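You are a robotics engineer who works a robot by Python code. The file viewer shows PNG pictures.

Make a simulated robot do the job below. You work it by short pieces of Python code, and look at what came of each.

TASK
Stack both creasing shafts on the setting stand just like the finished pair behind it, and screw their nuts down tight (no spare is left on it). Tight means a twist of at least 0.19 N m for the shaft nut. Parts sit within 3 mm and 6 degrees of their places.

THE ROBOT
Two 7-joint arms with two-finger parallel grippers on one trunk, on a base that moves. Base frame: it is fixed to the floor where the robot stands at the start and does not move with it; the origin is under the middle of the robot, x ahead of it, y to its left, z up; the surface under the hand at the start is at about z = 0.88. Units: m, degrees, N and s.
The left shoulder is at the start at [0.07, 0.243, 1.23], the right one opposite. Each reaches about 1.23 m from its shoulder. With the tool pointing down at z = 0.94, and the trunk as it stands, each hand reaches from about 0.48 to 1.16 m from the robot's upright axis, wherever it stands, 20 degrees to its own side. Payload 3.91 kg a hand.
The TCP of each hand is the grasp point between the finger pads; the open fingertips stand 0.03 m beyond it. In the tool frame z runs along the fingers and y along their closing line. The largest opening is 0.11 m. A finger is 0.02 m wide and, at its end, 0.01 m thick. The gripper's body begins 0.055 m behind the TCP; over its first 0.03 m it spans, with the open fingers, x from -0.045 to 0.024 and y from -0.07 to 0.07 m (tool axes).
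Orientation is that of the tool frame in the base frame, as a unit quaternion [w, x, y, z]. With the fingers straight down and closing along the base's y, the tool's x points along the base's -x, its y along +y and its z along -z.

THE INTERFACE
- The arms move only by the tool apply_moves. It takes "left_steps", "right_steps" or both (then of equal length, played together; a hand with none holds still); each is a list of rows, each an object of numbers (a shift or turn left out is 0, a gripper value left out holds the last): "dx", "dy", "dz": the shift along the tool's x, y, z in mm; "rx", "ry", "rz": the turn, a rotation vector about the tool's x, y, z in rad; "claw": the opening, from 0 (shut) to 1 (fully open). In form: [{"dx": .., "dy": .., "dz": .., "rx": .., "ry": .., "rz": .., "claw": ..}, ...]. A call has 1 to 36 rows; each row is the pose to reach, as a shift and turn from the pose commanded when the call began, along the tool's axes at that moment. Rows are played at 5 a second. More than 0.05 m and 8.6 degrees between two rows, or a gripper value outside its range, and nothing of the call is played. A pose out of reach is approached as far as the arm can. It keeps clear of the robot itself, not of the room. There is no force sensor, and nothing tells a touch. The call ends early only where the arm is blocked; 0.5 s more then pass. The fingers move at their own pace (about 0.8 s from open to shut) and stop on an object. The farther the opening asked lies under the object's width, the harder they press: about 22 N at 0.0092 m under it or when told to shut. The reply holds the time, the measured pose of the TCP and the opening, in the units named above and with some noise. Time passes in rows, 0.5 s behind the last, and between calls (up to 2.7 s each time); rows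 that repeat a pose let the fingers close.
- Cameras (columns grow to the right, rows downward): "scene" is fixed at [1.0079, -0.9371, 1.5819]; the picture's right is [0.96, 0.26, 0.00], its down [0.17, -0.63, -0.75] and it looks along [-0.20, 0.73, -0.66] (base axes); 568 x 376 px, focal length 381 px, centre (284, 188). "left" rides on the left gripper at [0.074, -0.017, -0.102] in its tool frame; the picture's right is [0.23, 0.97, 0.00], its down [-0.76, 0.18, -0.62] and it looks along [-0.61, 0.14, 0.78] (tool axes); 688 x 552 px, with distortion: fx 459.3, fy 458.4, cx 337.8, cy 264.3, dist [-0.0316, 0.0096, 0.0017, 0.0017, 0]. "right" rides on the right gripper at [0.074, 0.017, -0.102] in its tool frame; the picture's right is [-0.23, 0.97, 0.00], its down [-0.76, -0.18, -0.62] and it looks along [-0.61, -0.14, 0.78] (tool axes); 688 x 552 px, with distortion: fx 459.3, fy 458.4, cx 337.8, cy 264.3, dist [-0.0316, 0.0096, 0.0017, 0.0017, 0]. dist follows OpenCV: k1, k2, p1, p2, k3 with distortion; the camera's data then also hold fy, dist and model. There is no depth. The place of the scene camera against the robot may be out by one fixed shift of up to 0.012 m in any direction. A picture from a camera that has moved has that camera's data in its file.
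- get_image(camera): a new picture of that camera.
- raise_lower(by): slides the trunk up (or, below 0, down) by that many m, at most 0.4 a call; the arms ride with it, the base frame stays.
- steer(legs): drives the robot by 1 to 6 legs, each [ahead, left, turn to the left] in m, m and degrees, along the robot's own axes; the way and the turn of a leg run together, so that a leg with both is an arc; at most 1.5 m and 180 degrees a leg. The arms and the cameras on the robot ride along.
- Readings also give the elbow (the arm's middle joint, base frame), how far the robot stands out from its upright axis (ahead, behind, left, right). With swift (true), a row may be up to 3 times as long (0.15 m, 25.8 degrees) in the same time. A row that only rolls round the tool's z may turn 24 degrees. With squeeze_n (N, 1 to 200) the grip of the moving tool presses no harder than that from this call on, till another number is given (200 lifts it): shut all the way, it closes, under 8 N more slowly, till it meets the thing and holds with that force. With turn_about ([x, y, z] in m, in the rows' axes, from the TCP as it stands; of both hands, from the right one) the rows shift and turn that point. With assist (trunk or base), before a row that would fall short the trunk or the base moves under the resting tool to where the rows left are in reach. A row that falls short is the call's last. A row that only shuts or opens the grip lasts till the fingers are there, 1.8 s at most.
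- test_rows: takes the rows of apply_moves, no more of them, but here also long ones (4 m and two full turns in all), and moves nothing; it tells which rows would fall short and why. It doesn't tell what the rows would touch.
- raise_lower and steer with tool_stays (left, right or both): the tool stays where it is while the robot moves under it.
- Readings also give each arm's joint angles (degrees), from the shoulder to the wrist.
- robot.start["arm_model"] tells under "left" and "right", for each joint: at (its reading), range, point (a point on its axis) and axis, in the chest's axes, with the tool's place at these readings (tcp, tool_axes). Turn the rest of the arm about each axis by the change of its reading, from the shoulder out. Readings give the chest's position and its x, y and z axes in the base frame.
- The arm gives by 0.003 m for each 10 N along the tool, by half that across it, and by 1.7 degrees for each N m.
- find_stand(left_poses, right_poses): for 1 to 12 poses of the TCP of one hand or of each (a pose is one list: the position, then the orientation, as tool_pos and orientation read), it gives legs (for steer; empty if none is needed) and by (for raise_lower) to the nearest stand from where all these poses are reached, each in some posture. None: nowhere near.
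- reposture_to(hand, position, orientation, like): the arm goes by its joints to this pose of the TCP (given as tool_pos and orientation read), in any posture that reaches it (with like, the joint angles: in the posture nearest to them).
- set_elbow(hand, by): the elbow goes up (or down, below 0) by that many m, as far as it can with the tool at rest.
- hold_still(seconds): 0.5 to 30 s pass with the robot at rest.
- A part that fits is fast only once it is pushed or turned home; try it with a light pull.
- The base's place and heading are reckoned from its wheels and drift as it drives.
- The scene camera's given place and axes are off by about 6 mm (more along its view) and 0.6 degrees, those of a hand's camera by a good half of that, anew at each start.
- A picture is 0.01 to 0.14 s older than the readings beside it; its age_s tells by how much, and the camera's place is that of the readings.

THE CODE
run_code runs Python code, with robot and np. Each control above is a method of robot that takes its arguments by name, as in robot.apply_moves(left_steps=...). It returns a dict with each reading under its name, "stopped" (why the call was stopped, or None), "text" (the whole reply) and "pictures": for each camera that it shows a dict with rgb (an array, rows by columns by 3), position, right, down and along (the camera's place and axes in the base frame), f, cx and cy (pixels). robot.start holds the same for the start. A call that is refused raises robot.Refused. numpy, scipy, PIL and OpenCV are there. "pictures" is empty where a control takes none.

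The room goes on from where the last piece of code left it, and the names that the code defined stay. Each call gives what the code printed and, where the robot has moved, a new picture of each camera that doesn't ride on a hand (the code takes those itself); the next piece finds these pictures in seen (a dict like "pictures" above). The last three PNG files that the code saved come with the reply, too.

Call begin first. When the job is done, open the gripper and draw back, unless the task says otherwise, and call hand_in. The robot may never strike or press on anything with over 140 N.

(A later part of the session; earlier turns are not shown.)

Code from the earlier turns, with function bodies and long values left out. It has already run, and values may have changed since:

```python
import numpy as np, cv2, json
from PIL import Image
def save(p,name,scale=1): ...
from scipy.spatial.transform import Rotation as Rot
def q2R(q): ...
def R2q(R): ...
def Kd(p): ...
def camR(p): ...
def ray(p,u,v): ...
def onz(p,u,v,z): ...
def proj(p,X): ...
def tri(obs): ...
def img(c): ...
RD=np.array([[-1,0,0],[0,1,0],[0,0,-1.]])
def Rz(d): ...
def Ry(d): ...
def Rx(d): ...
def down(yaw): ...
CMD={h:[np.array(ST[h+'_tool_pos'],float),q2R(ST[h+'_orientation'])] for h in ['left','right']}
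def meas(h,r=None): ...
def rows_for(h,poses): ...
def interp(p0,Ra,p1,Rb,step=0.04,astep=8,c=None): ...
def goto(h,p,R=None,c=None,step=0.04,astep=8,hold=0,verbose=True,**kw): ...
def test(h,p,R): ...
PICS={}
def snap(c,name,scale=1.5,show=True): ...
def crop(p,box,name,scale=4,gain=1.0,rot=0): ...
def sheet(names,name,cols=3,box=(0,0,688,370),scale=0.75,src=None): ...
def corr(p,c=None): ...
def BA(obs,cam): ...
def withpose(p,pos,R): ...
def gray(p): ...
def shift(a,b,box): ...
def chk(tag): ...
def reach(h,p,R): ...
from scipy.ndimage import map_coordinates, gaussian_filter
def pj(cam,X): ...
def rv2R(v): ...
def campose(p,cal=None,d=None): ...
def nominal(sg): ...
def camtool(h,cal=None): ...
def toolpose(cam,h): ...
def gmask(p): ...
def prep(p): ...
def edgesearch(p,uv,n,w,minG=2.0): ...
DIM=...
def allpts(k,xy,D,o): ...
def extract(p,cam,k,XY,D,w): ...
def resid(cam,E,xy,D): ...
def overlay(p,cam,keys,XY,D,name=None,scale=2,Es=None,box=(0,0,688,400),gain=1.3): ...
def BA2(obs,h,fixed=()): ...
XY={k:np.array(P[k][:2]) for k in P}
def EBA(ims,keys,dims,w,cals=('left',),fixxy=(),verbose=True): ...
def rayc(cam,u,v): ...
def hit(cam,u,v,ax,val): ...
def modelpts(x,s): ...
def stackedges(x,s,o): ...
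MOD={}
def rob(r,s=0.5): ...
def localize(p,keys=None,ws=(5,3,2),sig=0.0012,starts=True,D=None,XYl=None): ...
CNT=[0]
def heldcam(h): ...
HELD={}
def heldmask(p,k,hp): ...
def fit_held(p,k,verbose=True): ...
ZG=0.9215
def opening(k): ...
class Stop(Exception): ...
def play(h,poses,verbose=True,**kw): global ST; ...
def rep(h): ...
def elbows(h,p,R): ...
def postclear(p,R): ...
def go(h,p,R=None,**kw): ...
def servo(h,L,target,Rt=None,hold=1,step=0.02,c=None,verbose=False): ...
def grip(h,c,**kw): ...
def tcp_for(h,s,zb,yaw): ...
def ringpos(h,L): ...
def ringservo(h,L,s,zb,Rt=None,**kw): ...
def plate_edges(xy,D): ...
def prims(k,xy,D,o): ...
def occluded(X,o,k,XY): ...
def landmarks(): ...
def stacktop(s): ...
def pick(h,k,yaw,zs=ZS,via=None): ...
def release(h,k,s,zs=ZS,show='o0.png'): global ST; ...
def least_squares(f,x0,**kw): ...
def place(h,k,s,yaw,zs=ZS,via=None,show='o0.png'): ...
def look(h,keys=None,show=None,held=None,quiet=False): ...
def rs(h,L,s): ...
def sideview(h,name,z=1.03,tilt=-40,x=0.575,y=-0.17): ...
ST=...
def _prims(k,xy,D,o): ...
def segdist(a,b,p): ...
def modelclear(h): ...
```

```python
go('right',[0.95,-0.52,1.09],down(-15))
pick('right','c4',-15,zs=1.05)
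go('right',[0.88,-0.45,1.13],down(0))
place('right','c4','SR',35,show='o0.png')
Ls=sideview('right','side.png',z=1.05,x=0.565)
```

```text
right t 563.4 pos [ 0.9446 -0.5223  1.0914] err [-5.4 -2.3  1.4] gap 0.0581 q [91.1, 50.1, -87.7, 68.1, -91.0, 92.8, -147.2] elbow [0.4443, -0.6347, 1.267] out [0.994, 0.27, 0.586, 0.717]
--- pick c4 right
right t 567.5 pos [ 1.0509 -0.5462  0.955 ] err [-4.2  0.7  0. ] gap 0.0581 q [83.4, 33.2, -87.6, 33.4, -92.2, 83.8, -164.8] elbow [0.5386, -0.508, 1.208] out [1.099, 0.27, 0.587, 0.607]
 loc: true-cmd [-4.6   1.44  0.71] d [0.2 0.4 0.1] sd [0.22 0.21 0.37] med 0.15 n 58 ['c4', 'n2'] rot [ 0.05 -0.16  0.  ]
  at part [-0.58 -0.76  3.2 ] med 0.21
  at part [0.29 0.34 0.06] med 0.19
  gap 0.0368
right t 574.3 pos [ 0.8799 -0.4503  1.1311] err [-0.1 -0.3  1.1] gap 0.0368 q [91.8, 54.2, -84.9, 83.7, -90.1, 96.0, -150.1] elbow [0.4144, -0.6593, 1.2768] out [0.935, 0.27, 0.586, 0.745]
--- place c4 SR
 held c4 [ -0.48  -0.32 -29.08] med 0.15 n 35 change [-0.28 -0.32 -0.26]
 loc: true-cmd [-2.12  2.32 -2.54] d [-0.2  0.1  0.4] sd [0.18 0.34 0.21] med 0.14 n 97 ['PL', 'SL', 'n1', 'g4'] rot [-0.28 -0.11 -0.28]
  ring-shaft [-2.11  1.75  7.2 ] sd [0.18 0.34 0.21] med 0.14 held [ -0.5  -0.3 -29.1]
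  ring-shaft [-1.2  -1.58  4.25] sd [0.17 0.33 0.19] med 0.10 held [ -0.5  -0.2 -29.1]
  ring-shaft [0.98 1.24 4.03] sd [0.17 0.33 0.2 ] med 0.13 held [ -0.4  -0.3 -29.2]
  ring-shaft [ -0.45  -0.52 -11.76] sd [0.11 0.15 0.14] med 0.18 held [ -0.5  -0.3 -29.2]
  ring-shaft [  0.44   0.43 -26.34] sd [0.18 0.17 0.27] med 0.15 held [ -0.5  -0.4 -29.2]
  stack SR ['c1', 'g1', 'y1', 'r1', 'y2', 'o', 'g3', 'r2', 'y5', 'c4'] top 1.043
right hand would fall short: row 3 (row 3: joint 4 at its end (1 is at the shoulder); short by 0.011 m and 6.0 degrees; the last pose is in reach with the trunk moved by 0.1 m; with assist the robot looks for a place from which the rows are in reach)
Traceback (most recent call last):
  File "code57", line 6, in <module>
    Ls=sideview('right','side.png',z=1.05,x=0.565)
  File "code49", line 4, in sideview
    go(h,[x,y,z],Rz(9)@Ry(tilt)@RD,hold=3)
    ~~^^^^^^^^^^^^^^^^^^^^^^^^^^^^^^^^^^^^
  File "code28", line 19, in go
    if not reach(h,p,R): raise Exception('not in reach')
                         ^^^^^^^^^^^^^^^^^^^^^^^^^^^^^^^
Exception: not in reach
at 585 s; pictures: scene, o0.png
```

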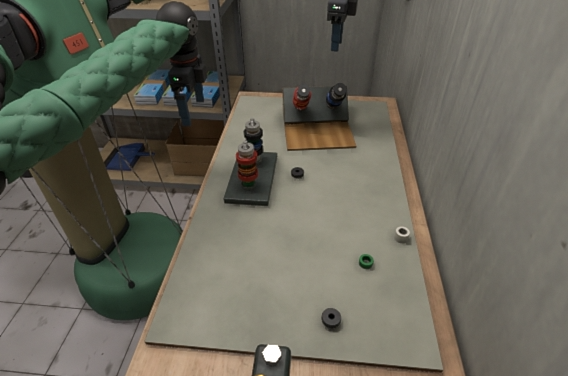

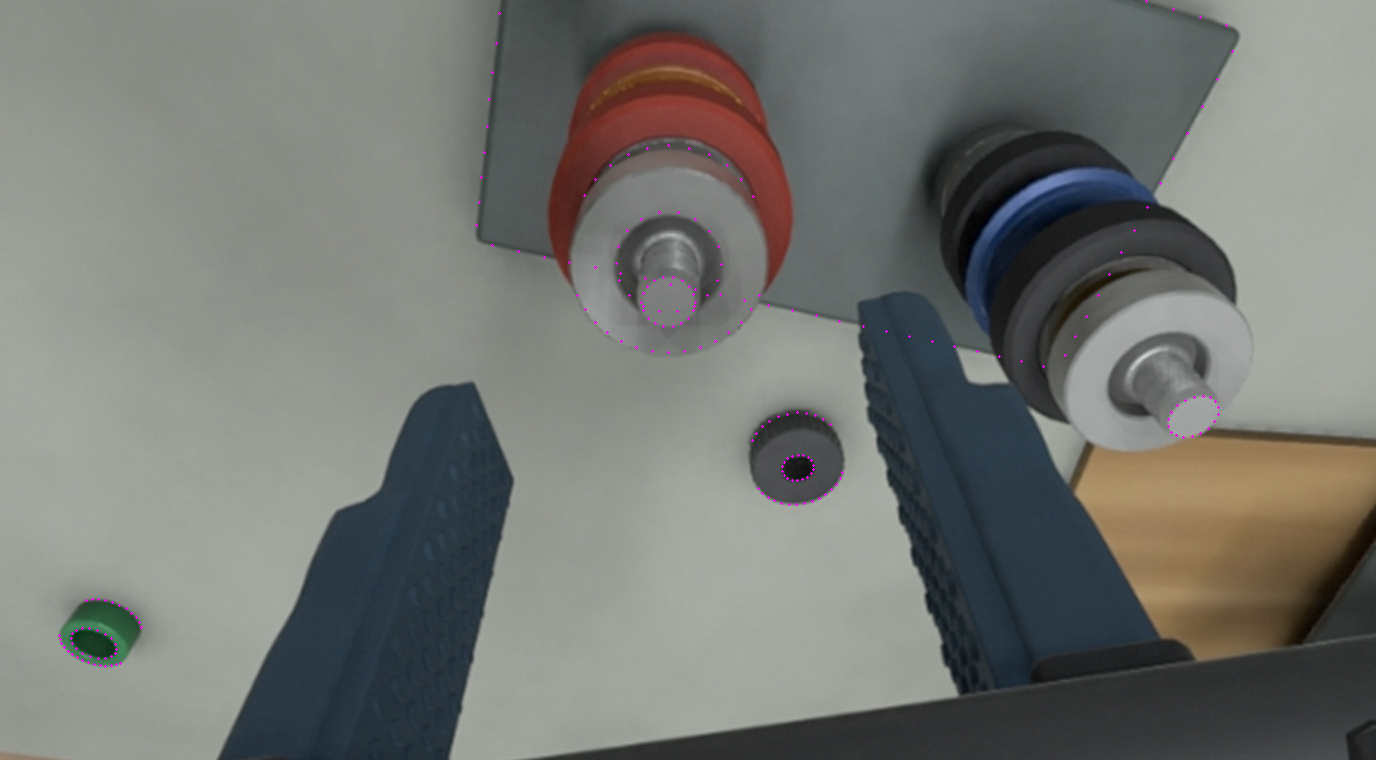

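```python
Ls=sideview('right','side.png',z=1.05,x=0.592)
```

```text
right t 587.6 pos [ 0.5901 -0.1696  1.048 ] err [-1.9  0.4 -2. ] gap 0.1097 q [77.8, 57.9, -86.1, 143.7, -138.9, 82.4, -101.4] elbow [0.3812, -0.6818, 1.1943] out [0.933, 0.27, 0.585, 0.762]
 loc: true-cmd [-1.83  0.53 -1.52] d [-1.1  0.7 -0.3] sd [0.47 0.33 0.24] med 0.28 n 118 ['PL', 'SL', 'SR', 'n1', 'n2'] rot [ 0.06 -0.18 -0.03]
at 589 s; pictures: scene, side.png
```

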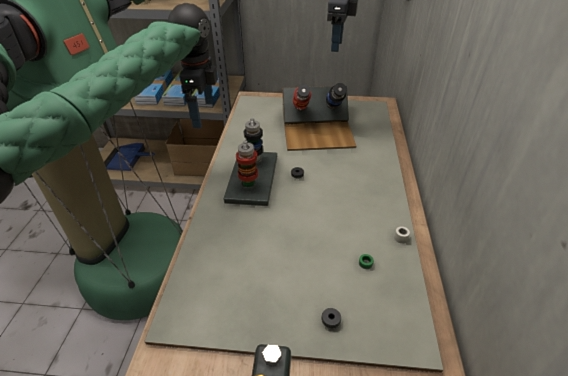

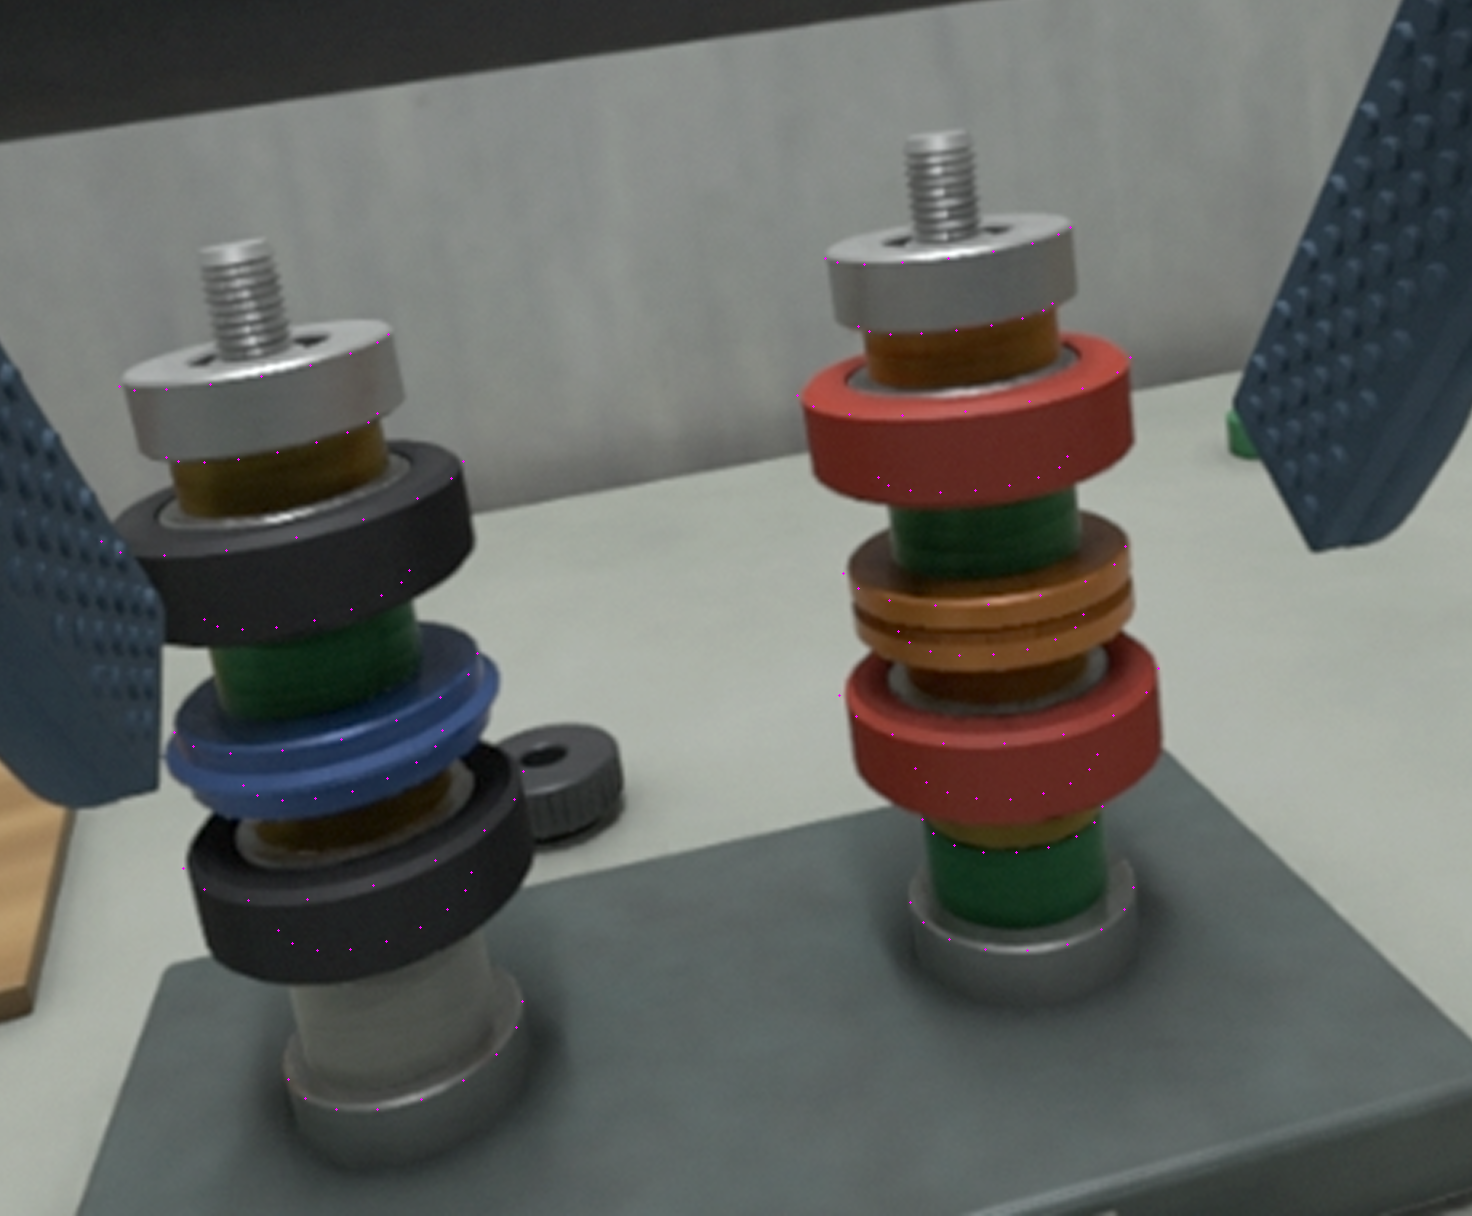

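```python
ZG0=ZG; ZG=0.9240
go('right',[0.66,-0.30,1.13],down(0),verbose=False)
pick('right','n2',0)
ZG=ZG0
h='right';k='n2';s='SR';yaw=45
T=tcp_for(h,s,DIM['ztop']+0.010,yaw)
go(h,[T[0],T[1],1.13],down(yaw),verbose=False)
goto(h,T,step=0.02,hold=2)
L=look(h,keys=landmarks(),held=k,show='o0.png'); e=rs(h,L,s)
```

```text
--- pick n2 right
right t 596.1 pos [ 0.9943 -0.5293  0.9544] err [ 0.9  1.3 -0.6] gap 0.0562 q [81.1, 43.1, -84.0, 54.3, -95.5, 85.4, -168.9] elbow [0.4863, -0.5863, 1.1962] out [1.04, 0.27, 0.586, 0.67]
 loc: true-cmd [ 0.76  1.19 -0.95] d [ 0.6  0.2 -0.6] sd [0.28 0.22 0.44] med 0.23 n 44 ['n2'] rot [ 0.07 -0.05 -0.04]
  at part [-0.05  0.15  2.01] med 0.22
  at part [-0.76 -0.42 -0.26] med 0.24
  gap 0.0367
right t 604.7 pos [ 0.7089 -0.2033  1.0977] err [-0.7  1.3 -3.5] gap 0.0367 q [85.0, 49.7, -79.4, 114.3, -90.7, 97.5, -160.6] elbow [0.4481, -0.6323, 1.2312] out [0.932, 0.27, 0.585, 0.718]
 held n2 [  0.6   -0.45 -31.42] med 0.22 n 37 change [-0.18 -0.45 -0.42]
 loc: true-cmd [-1.03  0.71 -5.04] d [-0.9 -0.4  1.4] sd [0.26 0.34 0.2 ] med 0.09 n 47 ['PL', 'SL', 'n1'] rot [-0.14  0.15 -0.23]
  ring-shaft [-0.92  0.19  4.54] sd [0.26 0.34 0.2 ] med 0.09 held [  0.6  -0.4 -31.4]
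at 605 s; pictures: scene, o0.png
```

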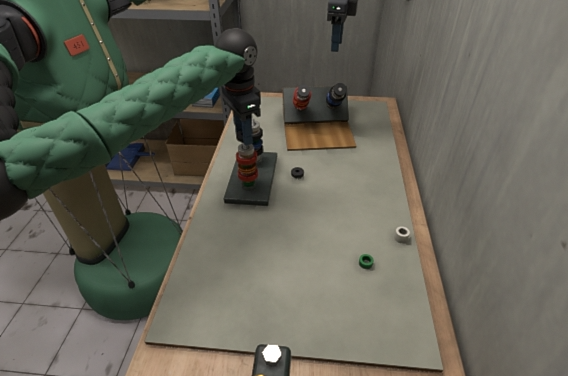

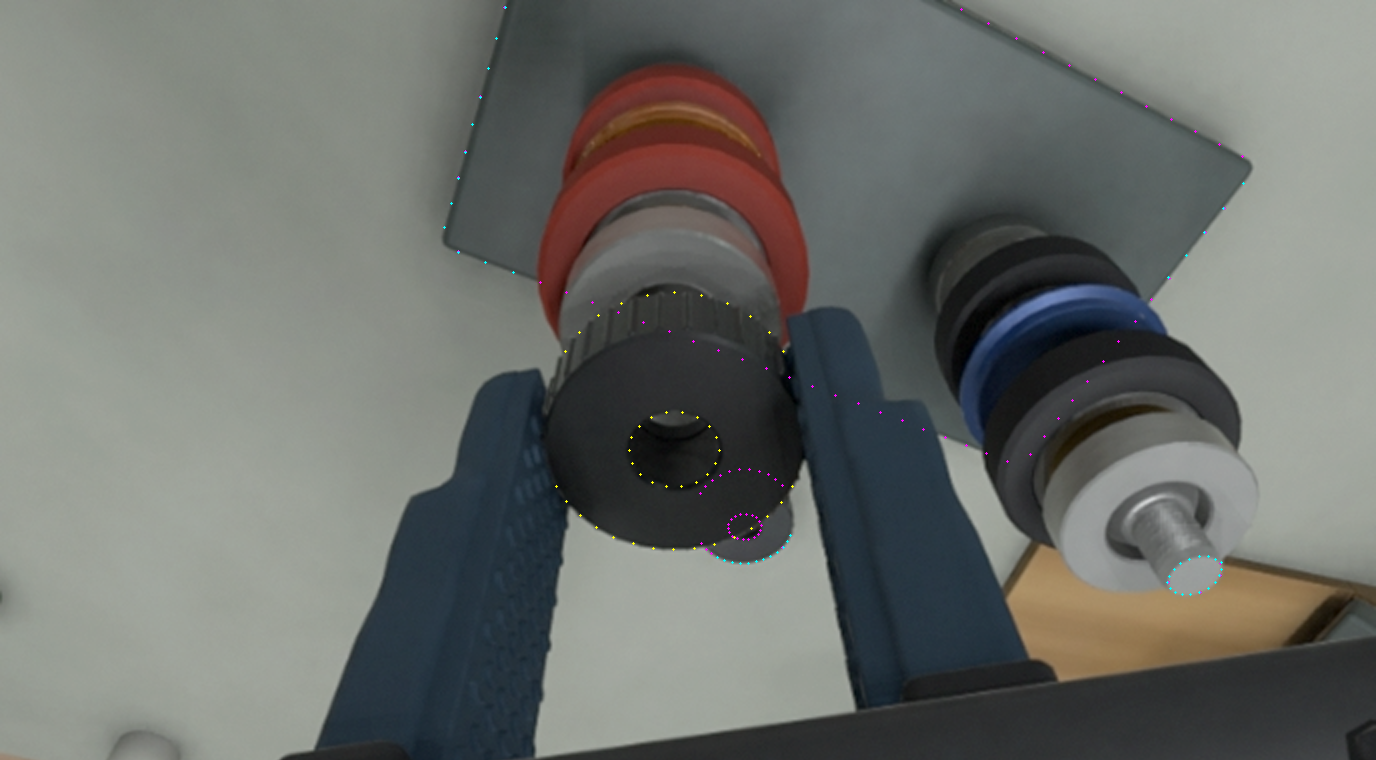

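```python
def nutlook(h,k,s,show=None):
    L=look(h,keys=landmarks(),held=k,quiet=True,show=show); e=(ringpos(h,L)-[*XY[s],DIM['ztop']])*1000
    print('  nut-stud',np.round(e,2),'true-cmd',np.round((L['pos']-CMD[h][0])*1000,2),'held',np.round(HELD[h]*1000,1),'sd',np.round(L['info']['sd']*1000,2) if L['info'] else None,'rot',np.round(np.degrees(Rot.from_matrix(L['R']@CMD[h][1].T).as_rotvec()),2),'gap',ST[h+'_finger_gap'])
    return L,e
for it in range(5):
    ringservo(h,L,s,DIM['ztop']+0.002,down(yaw) if it==0 else None,hold=2)
    L,e=nutlook(h,k,s)
    if np.hypot(*e[:2])<0.5: break
for it in range(5):
    d=-e/1000*0.7; d[2]=-0.0015
    goto(h,CMD[h][0]+d,hold=2,verbose=False)
    L,e=nutlook(h,k,s,show='o0.png')
```

```text
nut-stud [-0.82  0.58  3.11] true-cmd [-1.99  1.24 -3.88] held [  0.6  -0.4 -31.5] sd [0.27 0.36 0.21] rot [-0.08 -0.11  0.03] gap 0.0367
  nut-stud [0.3  0.43 2.99] true-cmd [-1.74  1.67 -2.87] held [  0.6  -0.4 -31.5] sd [0.26 0.36 0.2 ] rot [-0.12 -0.12  0.02] gap 0.0367
  nut-stud [-1.1  -0.56  3.22] true-cmd [-2.67  1.23 -1.94] held [  0.4  -0.4 -31.2] sd [0.26 0.35 0.21] rot [-0.07 -0.18 -0.04] gap 0.0367
  nut-stud [-0.29  0.6   1.82] true-cmd [-3.04  1.49 -1.79] held [  0.7  -0.2 -31.5] sd [0.26 0.35 0.2 ] rot [-0.06 -0.21 -0.  ] gap 0.0367
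  nut-stud [-0.24 -0.46  2.25] true-cmd [-3.12  1.49 -2.02] held [  0.3  -0.4 -31. ] sd [0.25 0.35 0.2 ] rot [-0.09 -0.14  0.03] gap 0.0367
  nut-stud [ 0.81 -0.43  0.81] true-cmd [-2.42  1.   -1.69] held [  0.5  -0.4 -31.3] sd [0.25 0.35 0.2 ] rot [-0.1  -0.19 -0.03] gap 0.0367
  nut-stud [-0.06  0.    0.47] true-cmd [-2.05  1.52 -1.35] held [ -0.2  -0.2 -30.5] sd [0.26 0.35 0.2 ] rot [-0.14 -0.16 -0.01] gap 0.0367
  nut-stud [-1.14  0.31 -1.26] true-cmd [-3.25  1.27 -1.44] held [  0.2   0.1 -30.6] sd [0.25 0.35 0.2 ] rot [-0.08 -0.21  0.01] gap 0.0367
  nut-stud [ 0.69  0.4  -2.85] true-cmd [-2.51  1.41 -1.08] held [  0.6   0.1 -31.1] sd [0.24 0.34 0.19] rot [-0.1  -0.2  -0.01] gap 0.0367
  nut-stud [ 0.47  0.11 -4.52] true-cmd [-2.22  1.24 -1.17] held [  0.7   0.1 -31.2] sd [0.25 0.34 0.19] rot [-0.01 -0.11  0.03] gap 0.0367
at 612 s; pictures: scene, o0.png
```

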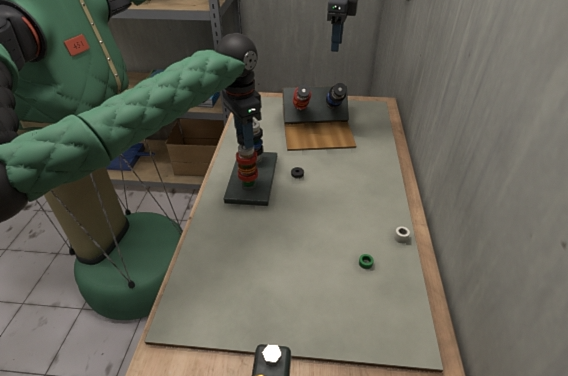

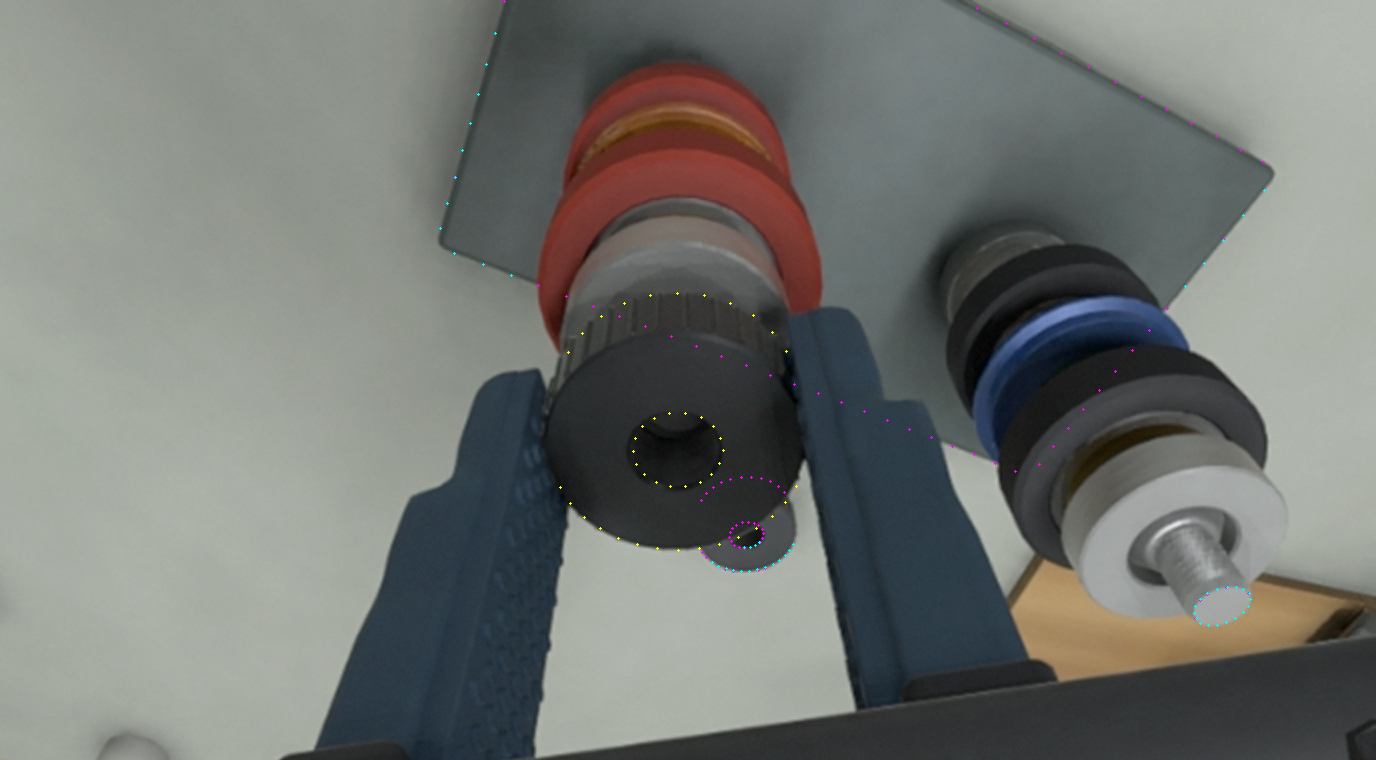

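```python
HN=np.array([0.0006,-0.00042,-0.03145])
def nutlook(h,k,s,show=None):
    CNT[0]+=1; p=snap(h,'p%d'%CNT[0],show=False); prep(p)
    p['_m']=p['_m']|heldmask(p,k,HN); cam,info=localize(p,landmarks()); pos,R=toolpose(cam,h); HELD[h]=HN.copy()
    L=dict(p=p,cam=cam,info=info,pos=pos,R=R); e=(ringpos(h,L)-[*XY[s],DIM['ztop']])*1000
    print('  nut-stud',np.round(e,2),'true-cmd',np.round((L['pos']-CMD[h][0])*1000,2),'sd',np.round(L['info']['sd']*1000,2) if L['info'] else None,'rot',np.round(np.degrees(Rot.from_matrix(L['R']@CMD[h][1].T).as_rotvec()),2),'gap',ST[h+'_finger_gap'],'q7',ST[h+'_joint angles'][6])
    if show:
        im=overlay(p,cam,info['keys'] if info else [],XY,DIM,None,2,info['Es'] if info else None,box=(0,0,688,552))
        ch=heldcam(h); X,_=allpts(k,HN[:2],dict(DIM,**{'z0_'+k:HN[2]}),ch[0])
        for u,v in pj(ch,X): cv2.circle(im,(int(round(u*2+.5)),int(round(v*2+.5))),1,(255,255,0),-1)
        Image.fromarray(im[:760]).save(show)
    for key in('_g','_G'): p.pop(key,None)
    return L,e
L,e=nutlook(h,k,s); base=(L['pos']-CMD[h][0])[2]
for it in range(7):
    d=-e/1000*0.5; d[2]=-0.0015
    goto(h,CMD[h][0]+d,hold=2,verbose=False)
    L,e=nutlook(h,k,s,show='o0.png')
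    if (L['pos']-CMD[h][0])[2]-base>0.002: break
```

```text
nut-stud [ 0.82 -0.29 -4.81] true-cmd [-2.22  1.25 -1.18] sd [0.24 0.34 0.19] rot [-0.01 -0.12  0.03] gap 0.0367 q7 -161.4
  nut-stud [ 0.45 -0.4  -6.32] true-cmd [-2.2   1.   -1.19] sd [0.24 0.34 0.19] rot [-0.01 -0.17 -0.07] gap 0.0367 q7 -161.4
  nut-stud [ 0.4   0.23 -8.07] true-cmd [-1.99  1.48 -1.43] sd [0.23 0.34 0.18] rot [-0.11 -0.1   0.  ] gap 0.0367 q7 -161.2
  nut-stud [ 0.39  0.25 -8.08] true-cmd [-1.81  1.62  0.05] sd [0.23 0.34 0.18] rot [-0.11 -0.11  0.01] gap 0.0367 q7 -161.3
  nut-stud [ 0.39  0.24 -8.09] true-cmd [-1.61  1.72  1.55] sd [0.23 0.34 0.18] rot [-0.1  -0.12  0.02] gap 0.0367 q7 -161.3
at 615 s; pictures: scene, o0.png
```

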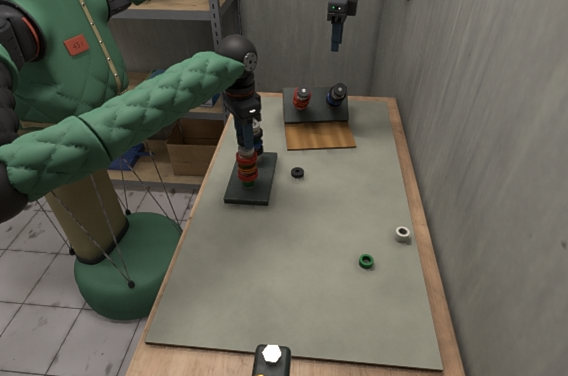

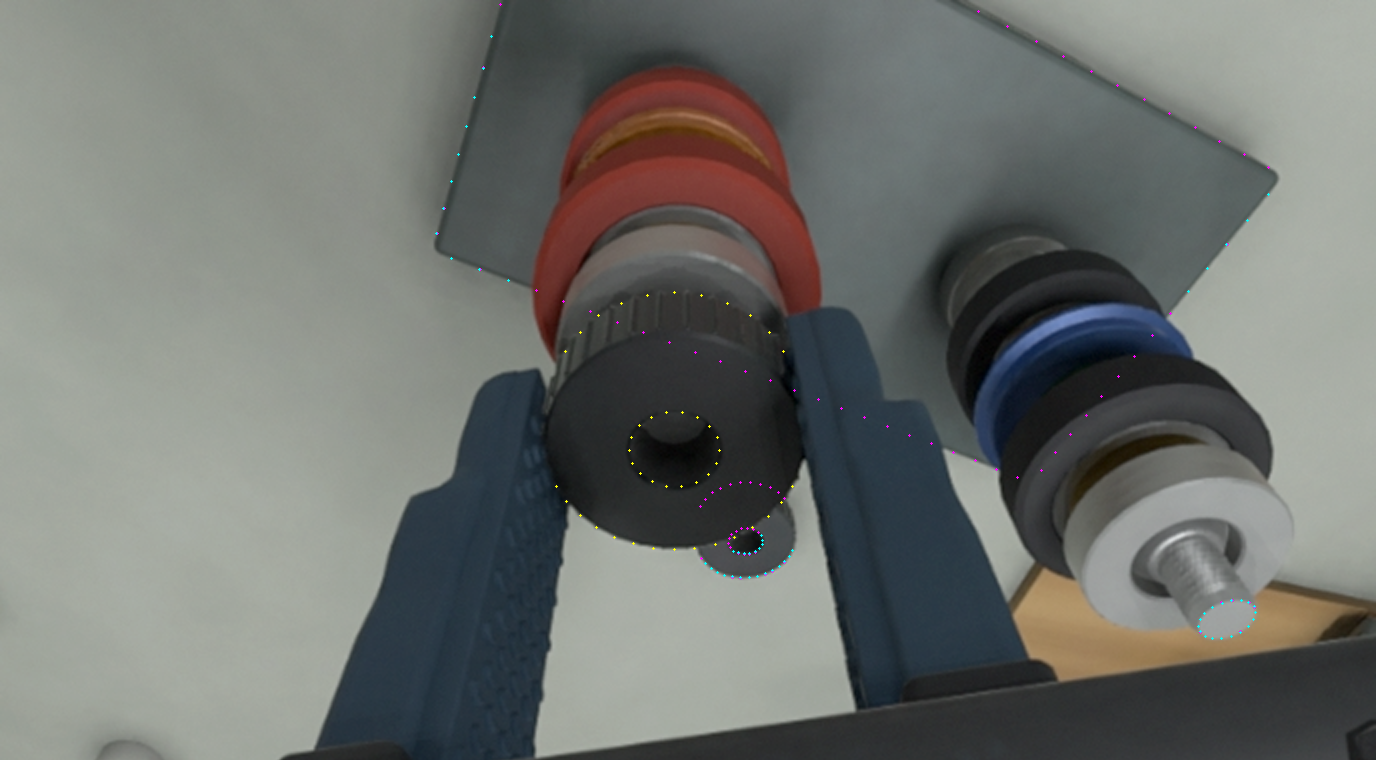

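```python
def twist(h,deg,d=(0,0,0),step=8,hold=1,**kw):
    """turn clockwise (seen from above) by deg about the nut's axis, shifting by d"""
    p0,R0=CMD[h]; c=p0+R0@RD@HN; n=int(np.ceil(abs(deg)/step)); ps=[]
    for i in range(1,n+1):
        R=Rz(-deg*i/n)@R0; ps.append((c+np.array(d)*i/n-R@RD@HN,R,None))
    ps+=[ps[-1]]*hold
    for i in range(0,len(ps),20): play(h,ps[i:i+20],verbose=False,**kw)
goto(h,CMD[h][0]+[0,0,0.0012],hold=1,verbose=False)
L,e=nutlook(h,k,s)
for it in range(3):
    twist(h,90,(0,0,-0.0005))
    L,e=nutlook(h,k,s,show='o%d.png'%it)
```

```text
nut-stud [ 0.4   0.26 -8.09] true-cmd [-1.6   1.74  0.34] sd [0.23 0.34 0.18] rot [-0.09 -0.11  0.04] gap 0.0367 q7 -161.3
  nut-stud [ 0.24 -0.08 -8.26] true-cmd [-1.69  1.43  0.67] sd [0.34 0.38 0.32] rot [-0.14  0.03  0.15] gap 0.0367 q7 -71.4
  nut-stud [-0.87 -0.07 -9.13] true-cmd [-2.88  1.36  0.3 ] sd [0.57 0.53 1.06] rot [-0.01 -0.11 -0.13] gap 0.0367 q7 18.7
  nut-stud [-0.36  0.06 -9.04] true-cmd [-2.39  1.53  0.89] sd [0.35 0.43 0.35] rot [-0.06 -0.15 -0.19] gap 0.0367 q7 108.6
at 623 s; pictures: scene, o0.png, o1.png, o2.png
```

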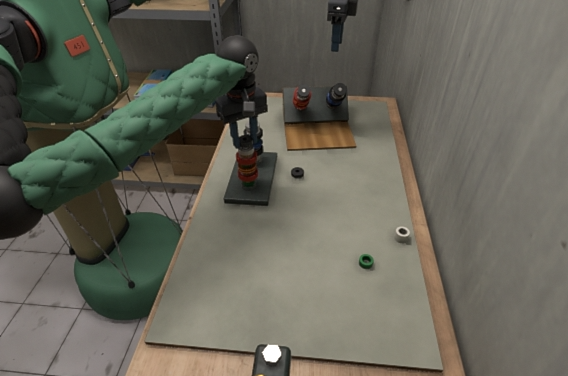

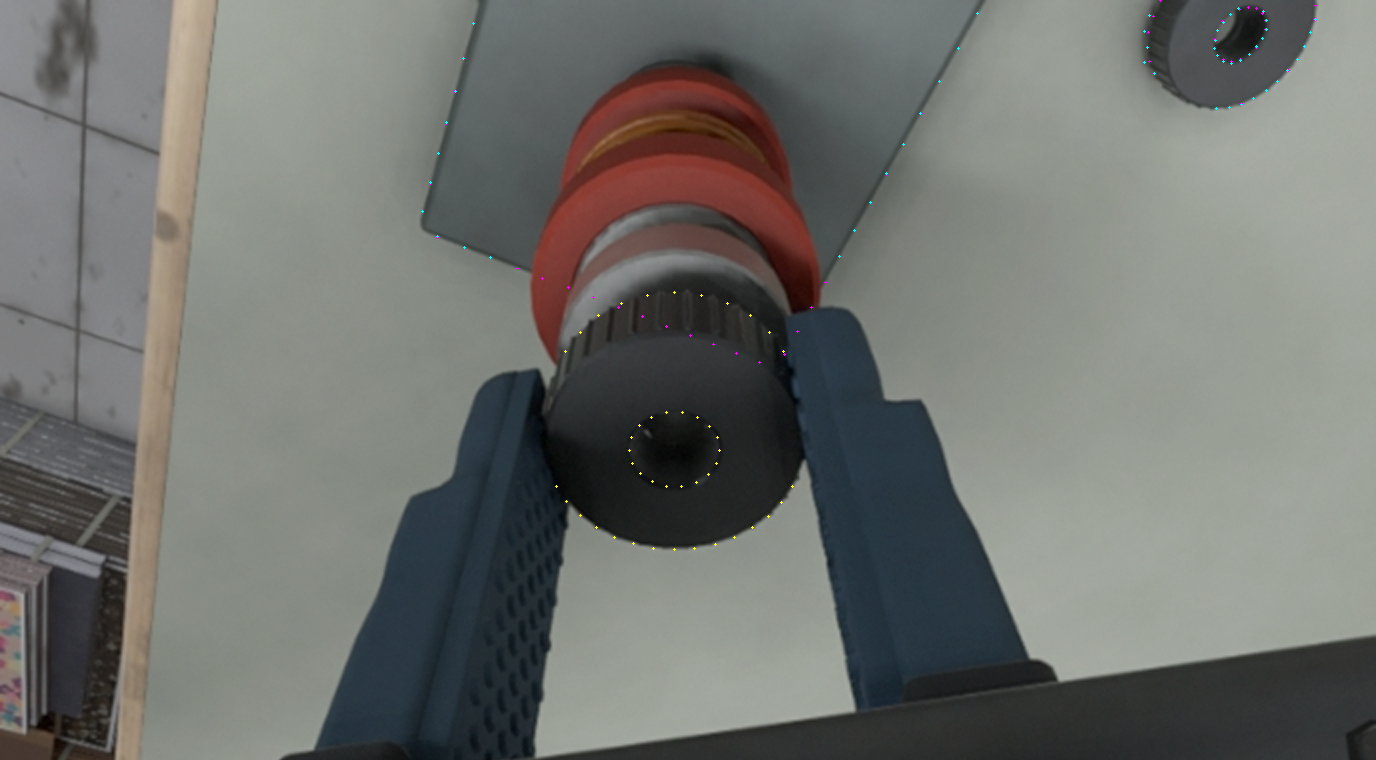

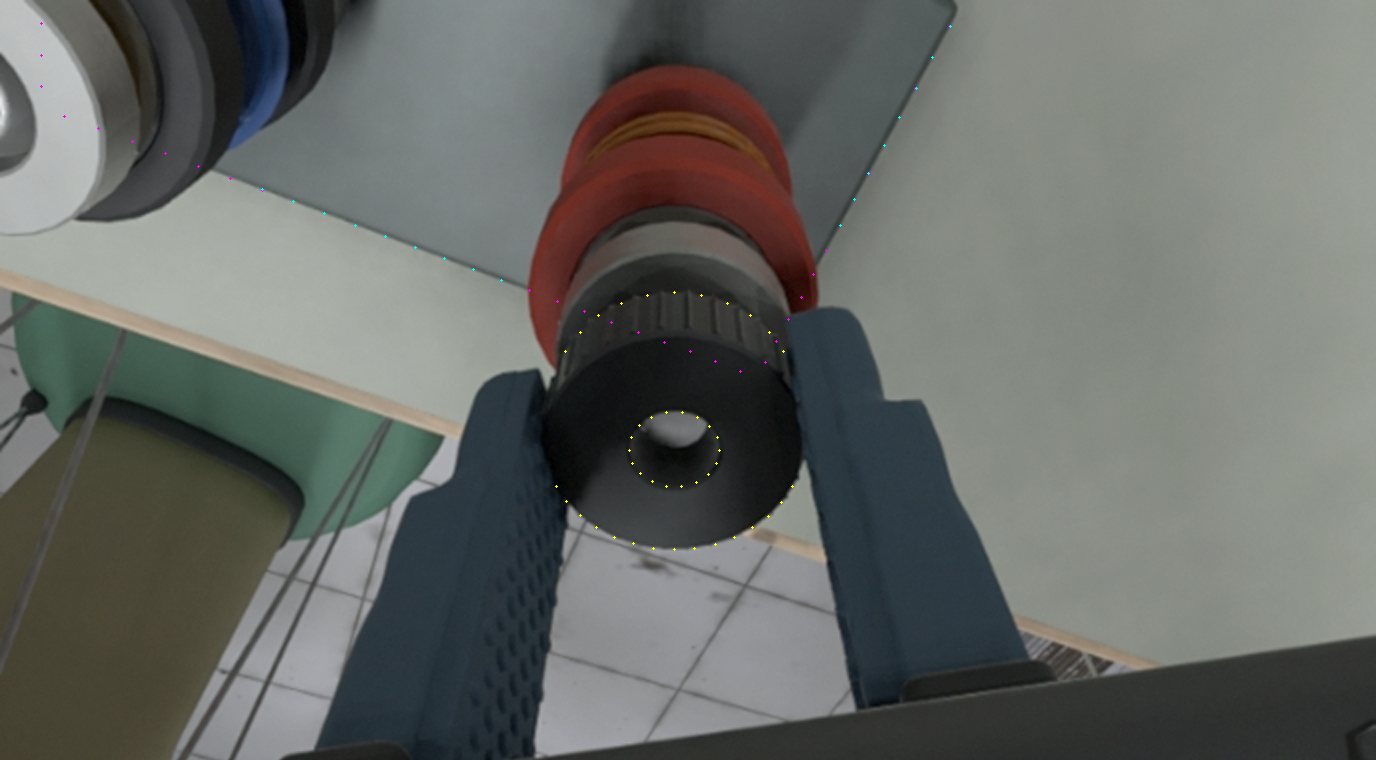

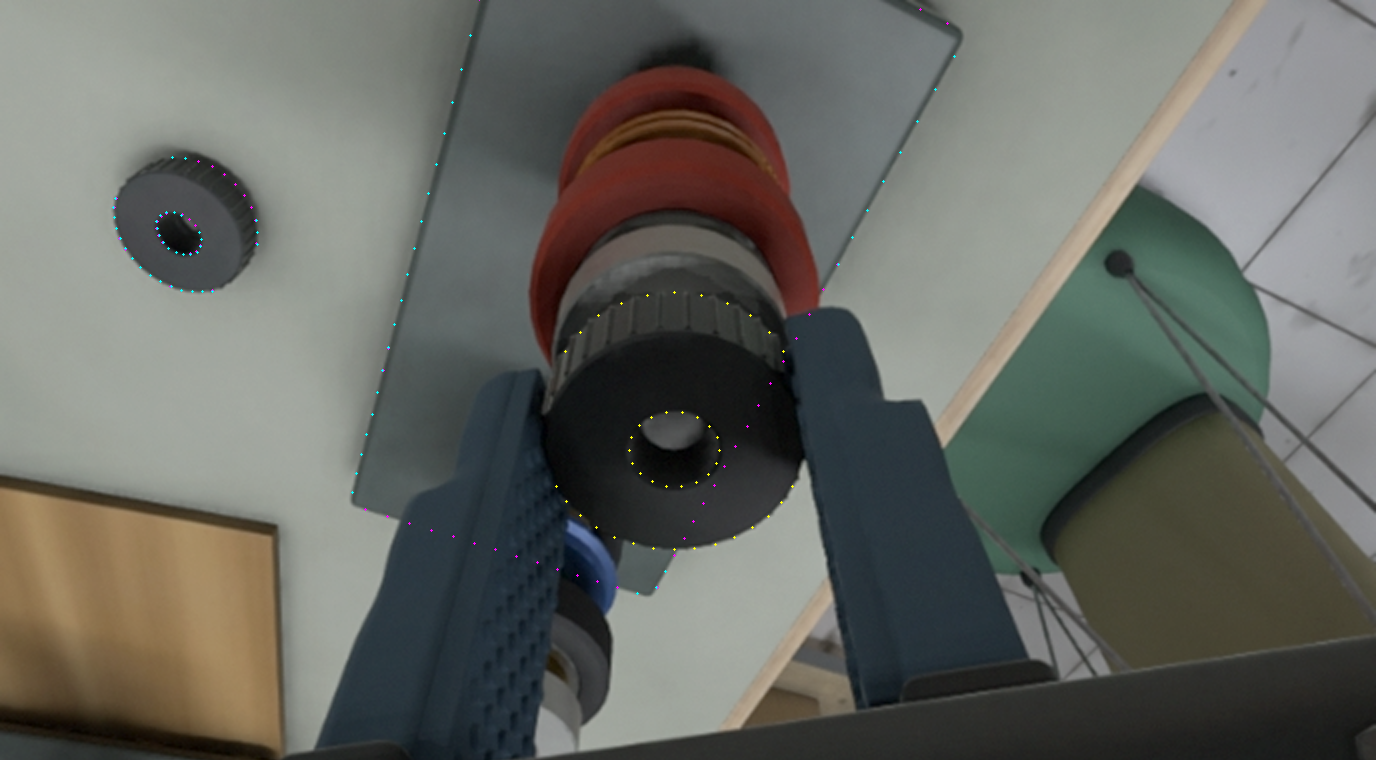

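```python
twist(h,52,(0,0,-0.0002))
L,e=nutlook(h,k,s)
goto(h,CMD[h][0]+[0,0,0.002],hold=2,verbose=False); L,e=nutlook(h,k,s)
goto(h,CMD[h][0]+[0,0,0.002],hold=2,verbose=False); L,e=nutlook(h,k,s,show='o0.png')
goto(h,CMD[h][0]+[0,0,-0.002],hold=2,verbose=False); L,e=nutlook(h,k,s)
```

```text
nut-stud [ 0.14  0.13 -9.65] true-cmd [-1.81  1.61  0.48] sd [0.37 0.82 0.52] rot [-0.08 -0.01 -0.32] gap 0.0367 q7 160.5
  nut-stud [ 0.23  0.13 -9.85] true-cmd [-1.73  1.63 -1.71] sd [0.37 0.8  0.49] rot [-0.11 -0.02 -0.33] gap 0.0367 q7 160.6
  nut-stud [ 0.2   0.17 -9.79] true-cmd [-1.75  1.67 -3.65] sd [0.37 0.81 0.5 ] rot [-0.12 -0.01 -0.24] gap 0.0367 q7 160.6
  nut-stud [ 0.2   0.15 -9.81] true-cmd [-1.75  1.63 -1.68] sd [0.37 0.81 0.51] rot [-0.08 -0.   -0.23] gap 0.0367 q7 160.5
at 627 s; pictures: scene, o0.png
```

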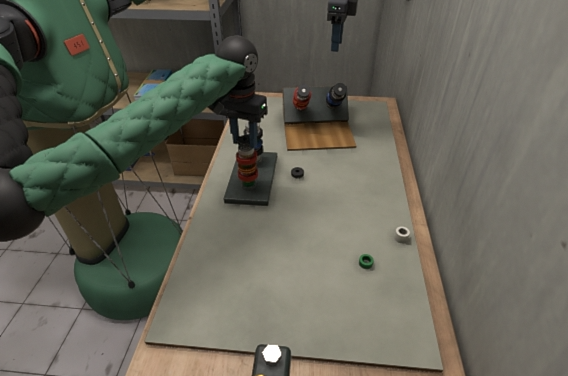

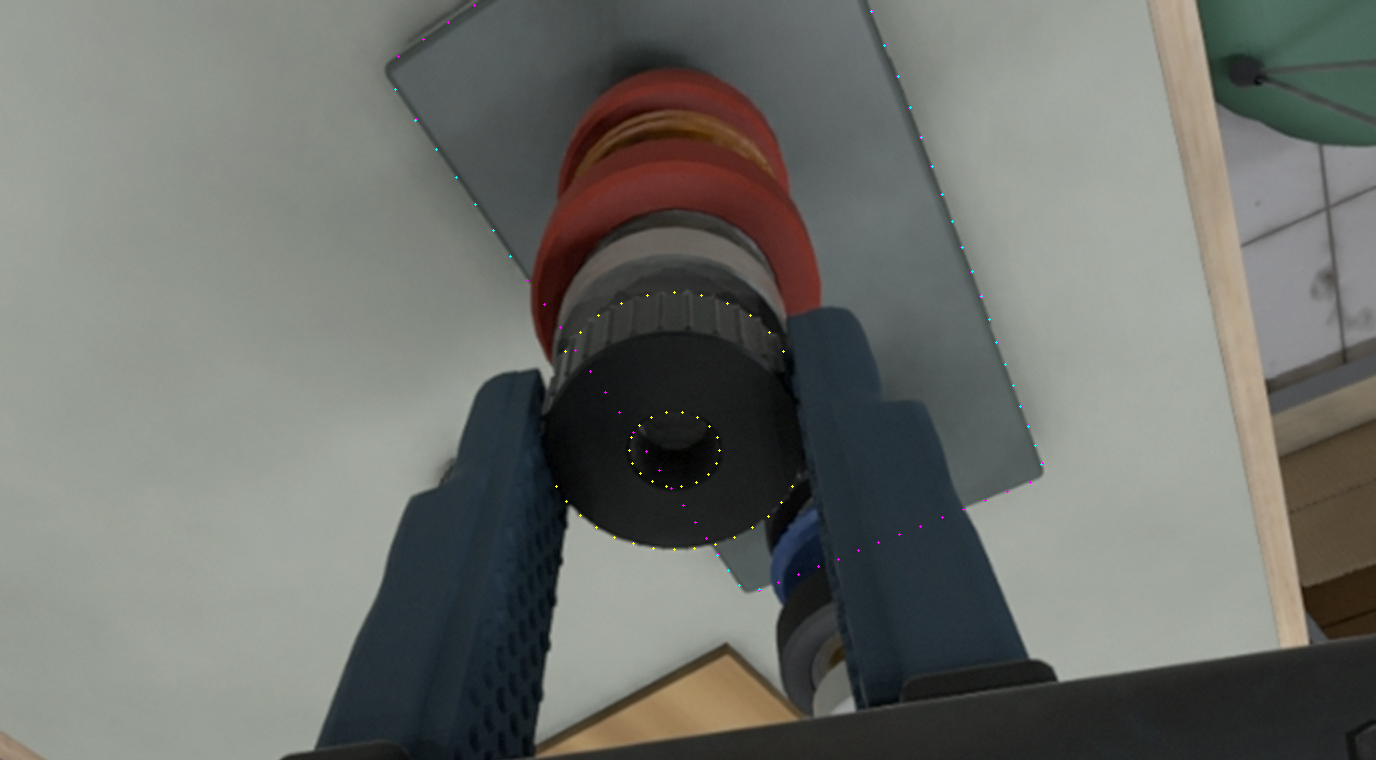

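```python
def ribsig(p,hn):
    ch=heldcam(p['cam']); a0=np.arctan2(hn[1]-ch[0][1],hn[0]-ch[0][0])+np.pi; a=np.radians(np.linspace(-42,42,169)); g=gray(p); S=0
    for z in np.linspace(0.0075,0.0145,8):
        X=np.stack([hn[0]+0.0188*np.cos(a0+a),hn[1]+0.0188*np.sin(a0+a),np.full(len(a),hn[2]+z)],1); uv=pj(ch,X)
        S=S+map_coordinates(g,[uv[:,1],uv[:,0]],order=1)
    S=np.log(S+1); S=S-gaussian_filter(S,12); return a,S
for n in range(CNT[0]-9,CNT[0]+1):
    a,S=ribsig(PICS['p%d'%n],HN); Ns=np.arange(20,50); F=np.array([(S*np.hanning(len(a))*np.exp(-1j*N*a)).sum() for N in Ns])
    print(n,Ns[np.abs(F).argmax()],np.round(np.abs(F).max(),2),[round(float(np.degrees(np.angle(F[Ns==N][0]))/N),2) for N in(30,32,36)])
def unwind(h,deg):
    p0,R0=CMD[h]; n=int(np.ceil(abs(deg)/20)); ps=[(p0,Rz(deg*i/n)@R0,None) for i in range(1,n+1)]; ps.append(ps[-1])
    for i in range(0,len(ps),8): play(h,ps[i:i+8],verbose=False)
def nutheight(h,k,s,z0,show=None):
    L=look(h,keys=landmarks(),quiet=True); p=L['p']; prep(p); p['_m']=gmask(p); x=np.array([*XY[s],z0]); Dd=lambda x: dict(DIM,**{'z0_'+k:x[2]}); x0=x.copy()
    for w in(3,2):
        E=extract(p,L['cam'],k,{k:x[:2]},Dd(x),w)
        r=least_squares(lambda x: np.concatenate([rob(resid(L['cam'],E,x[:2],Dd(x))),(x-x0)/[0.0002,0.0002,0.003]]),x,x_scale=0.001); x=r.x
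    print('  nut underside %.2f mm from the tip, off axis'%((x[2]-DIM['ztop'])*1000),np.round((x[:2]-XY[s])*1000,2),'true-cmd',np.round((L['pos']-CMD[h][0])*1000,2),'sd',np.round(L['info']['sd']*1000,2),'q7',ST[h+'_joint angles'][6])
    if show: overlay(p,L['cam'],landmarks()+[k],dict(XY,**{k:x[:2]}),Dd(x),show,2,box=(0,0,688,380))
    return L,x[2]
grip(h,opening(k)); unwind(h,322)
L,zn=nutheight(h,k,s,DIM['ztop']-0.0098,'o0.png')
```

```text
204 26 1.28 [1.86, 0.56, -0.29]
205 26 1.26 [1.91, 0.56, -0.63]
206 32 1.63 [1.68, 0.56, -0.91]
207 27 4.31 [4.32, 4.9, -3.35]
208 28 4.06 [-2.31, -1.23, 0.45]
209 33 2.19 [0.68, 0.34, 0.53]
210 26 1.99 [2.21, -0.59, -1.49]
211 26 1.66 [-5.02, -1.67, -1.78]
212 26 1.62 [-3.83, -1.05, -1.2]
213 26 2.01 [2.31, -0.56, -1.44]
  nut underside -9.79 mm from the tip, off axis [-0.05  0.05] true-cmd [-2.83  1.07 -1.82] sd [0.43 0.36 0.37] q7 -161.3
at 633 s; pictures: scene, o0.png
```

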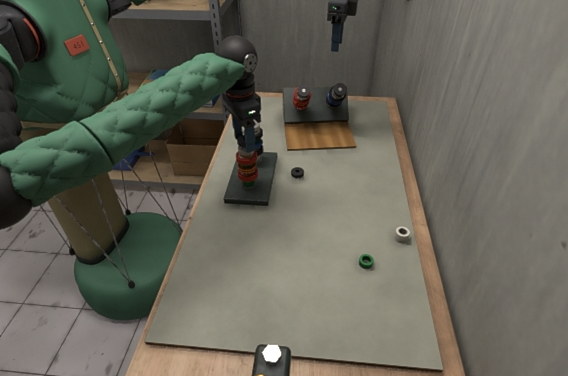

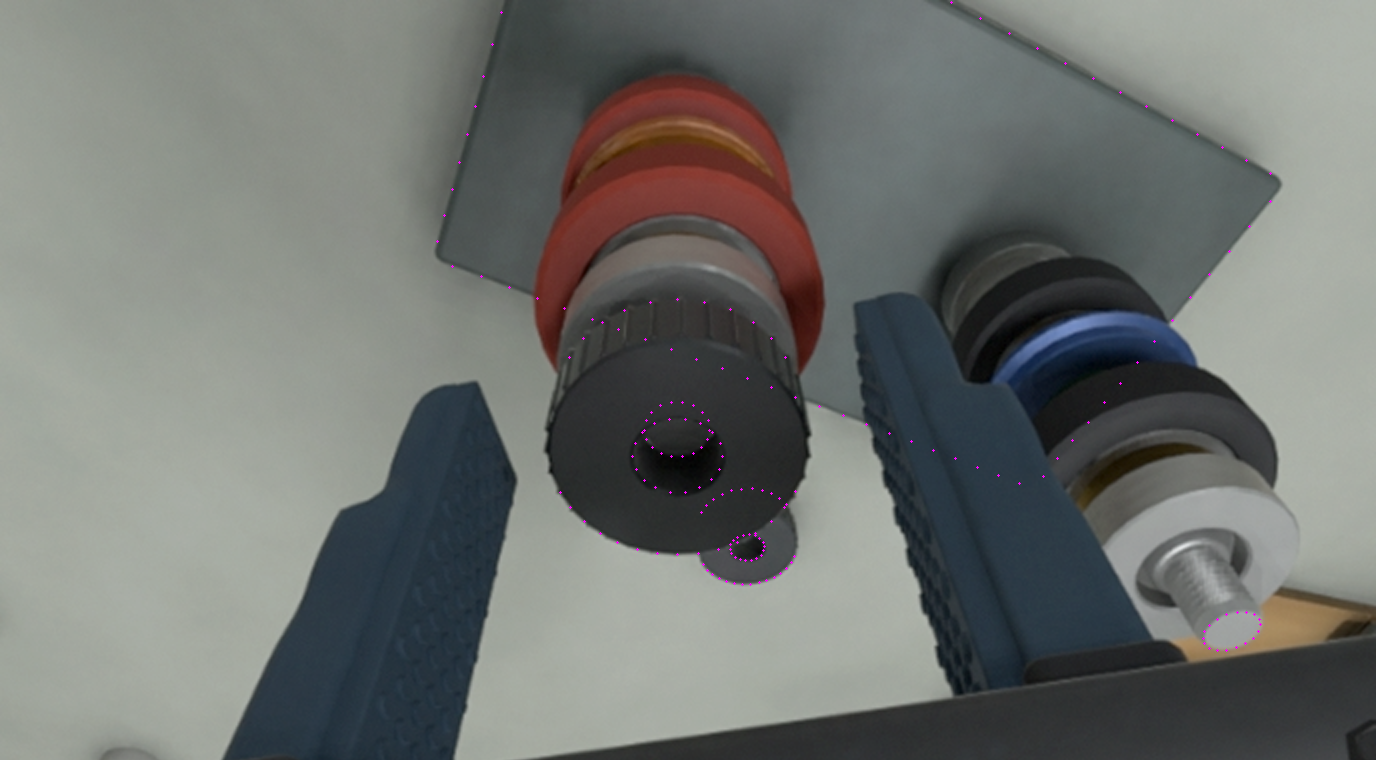

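```python
PITCH=0.002
def regrip(h,k,s,L,zn):
    global HN
    HN=np.array([0.0002,-0.0004 if h=='right' else 0.0002,-0.0315])
    e=np.array([*XY[s],zn])-(L['pos']+L['R']@RD@HN)
    goto(h,CMD[h][0]+e,hold=2,verbose=False)
    L=look(h,keys=landmarks(),quiet=True)
    hn=(L['R']@RD).T@(np.array([*XY[s],zn])-L['pos']); print('  before grip',np.round(hn*1000,2))
    assert np.abs(hn-HN).max()<0.0025
    HN=np.array([hn[0],HN[1],hn[2]])
    grip(h,0.0)
    return (L['pos']-CMD[h][0])
def stroke(h,k,s,L,zn,deg=322):
    regrip(h,k,s,L,zn)
    for i in range(2):
        twist(h,deg/2,(0,0,-PITCH*deg/720)); nutlook(h,k,s)
    grip(h,opening(k)); unwind(h,deg)
    return nutheight(h,k,s,zn-PITCH*deg/360,'o0.png')
for i in range(3):
    z_old=zn; L,zn=stroke(h,k,s,L,zn); print('sank %.2f'%((z_old-zn)*1000))
    if z_old-zn<0.001: break
```

```text
before grip [ -0.85   0.19 -31.53]
  nut-stud [ 0.48  1.12 -9.11] true-cmd [-1.47  3.01 -0.2 ] sd [0.52 0.59 1.05] rot [-0.24  0.19  0.17] gap 0.037 q7 -0.7
  nut-stud [  0.1   -0.58 -10.39] true-cmd [-1.94  1.27 -0.59] sd [0.37 0.91 0.52] rot [-0.17  0.04 -0.17] gap 0.0372 q7 160.5
  nut underside -10.84 mm from the tip, off axis [0.01 0.07] true-cmd [-2.27  1.41 -1.87] sd [0.43 0.36 0.37] q7 -161.4
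sank 1.05
  before grip [ -0.8   -0.91 -31.75]
  nut-stud [  0.03   0.36 -10.54] true-cmd [-1.5   2.4  -0.43] sd [0.52 0.59 1.05] rot [ 0.08 -0.02 -0.15] gap 0.0374 q7 -0.4
  nut-stud [  0.03   0.5  -12.27] true-cmd [-1.55  2.68 -1.26] sd [0.38 0.92 0.5 ] rot [-0.16 -0.11 -0.12] gap 0.0374 q7 160.5
  nut underside -12.66 mm from the tip, off axis [0.01 0.05] true-cmd [-2.14  1.41 -0.65] sd [0.25 0.21 0.32] q7 -161.4
sank 1.82
  before grip [ -0.33  -0.59 -31.28]
  nut-stud [ -0.53  -0.78 -12.57] true-cmd [-2.34  1.02  0.12] sd [0.52 0.58 1.05] rot [-0.02  0.08 -0.02] gap 0.0364 q7 -0.6
  nut-stud [  0.45   1.5  -13.94] true-cmd [-1.41  3.31 -0.36] sd [0.37 0.81 0.5 ] rot [-0.04 -0.03 -0.29] gap 0.0364 q7 160.5
  nut underside -14.17 mm from the tip, off axis [0.04 0.09] true-cmd [-1.46  0.88 -1.76] sd [0.22 0.18 0.31] q7 -161.6
sank 1.51
at 683 s; pictures: scene, o0.png
```

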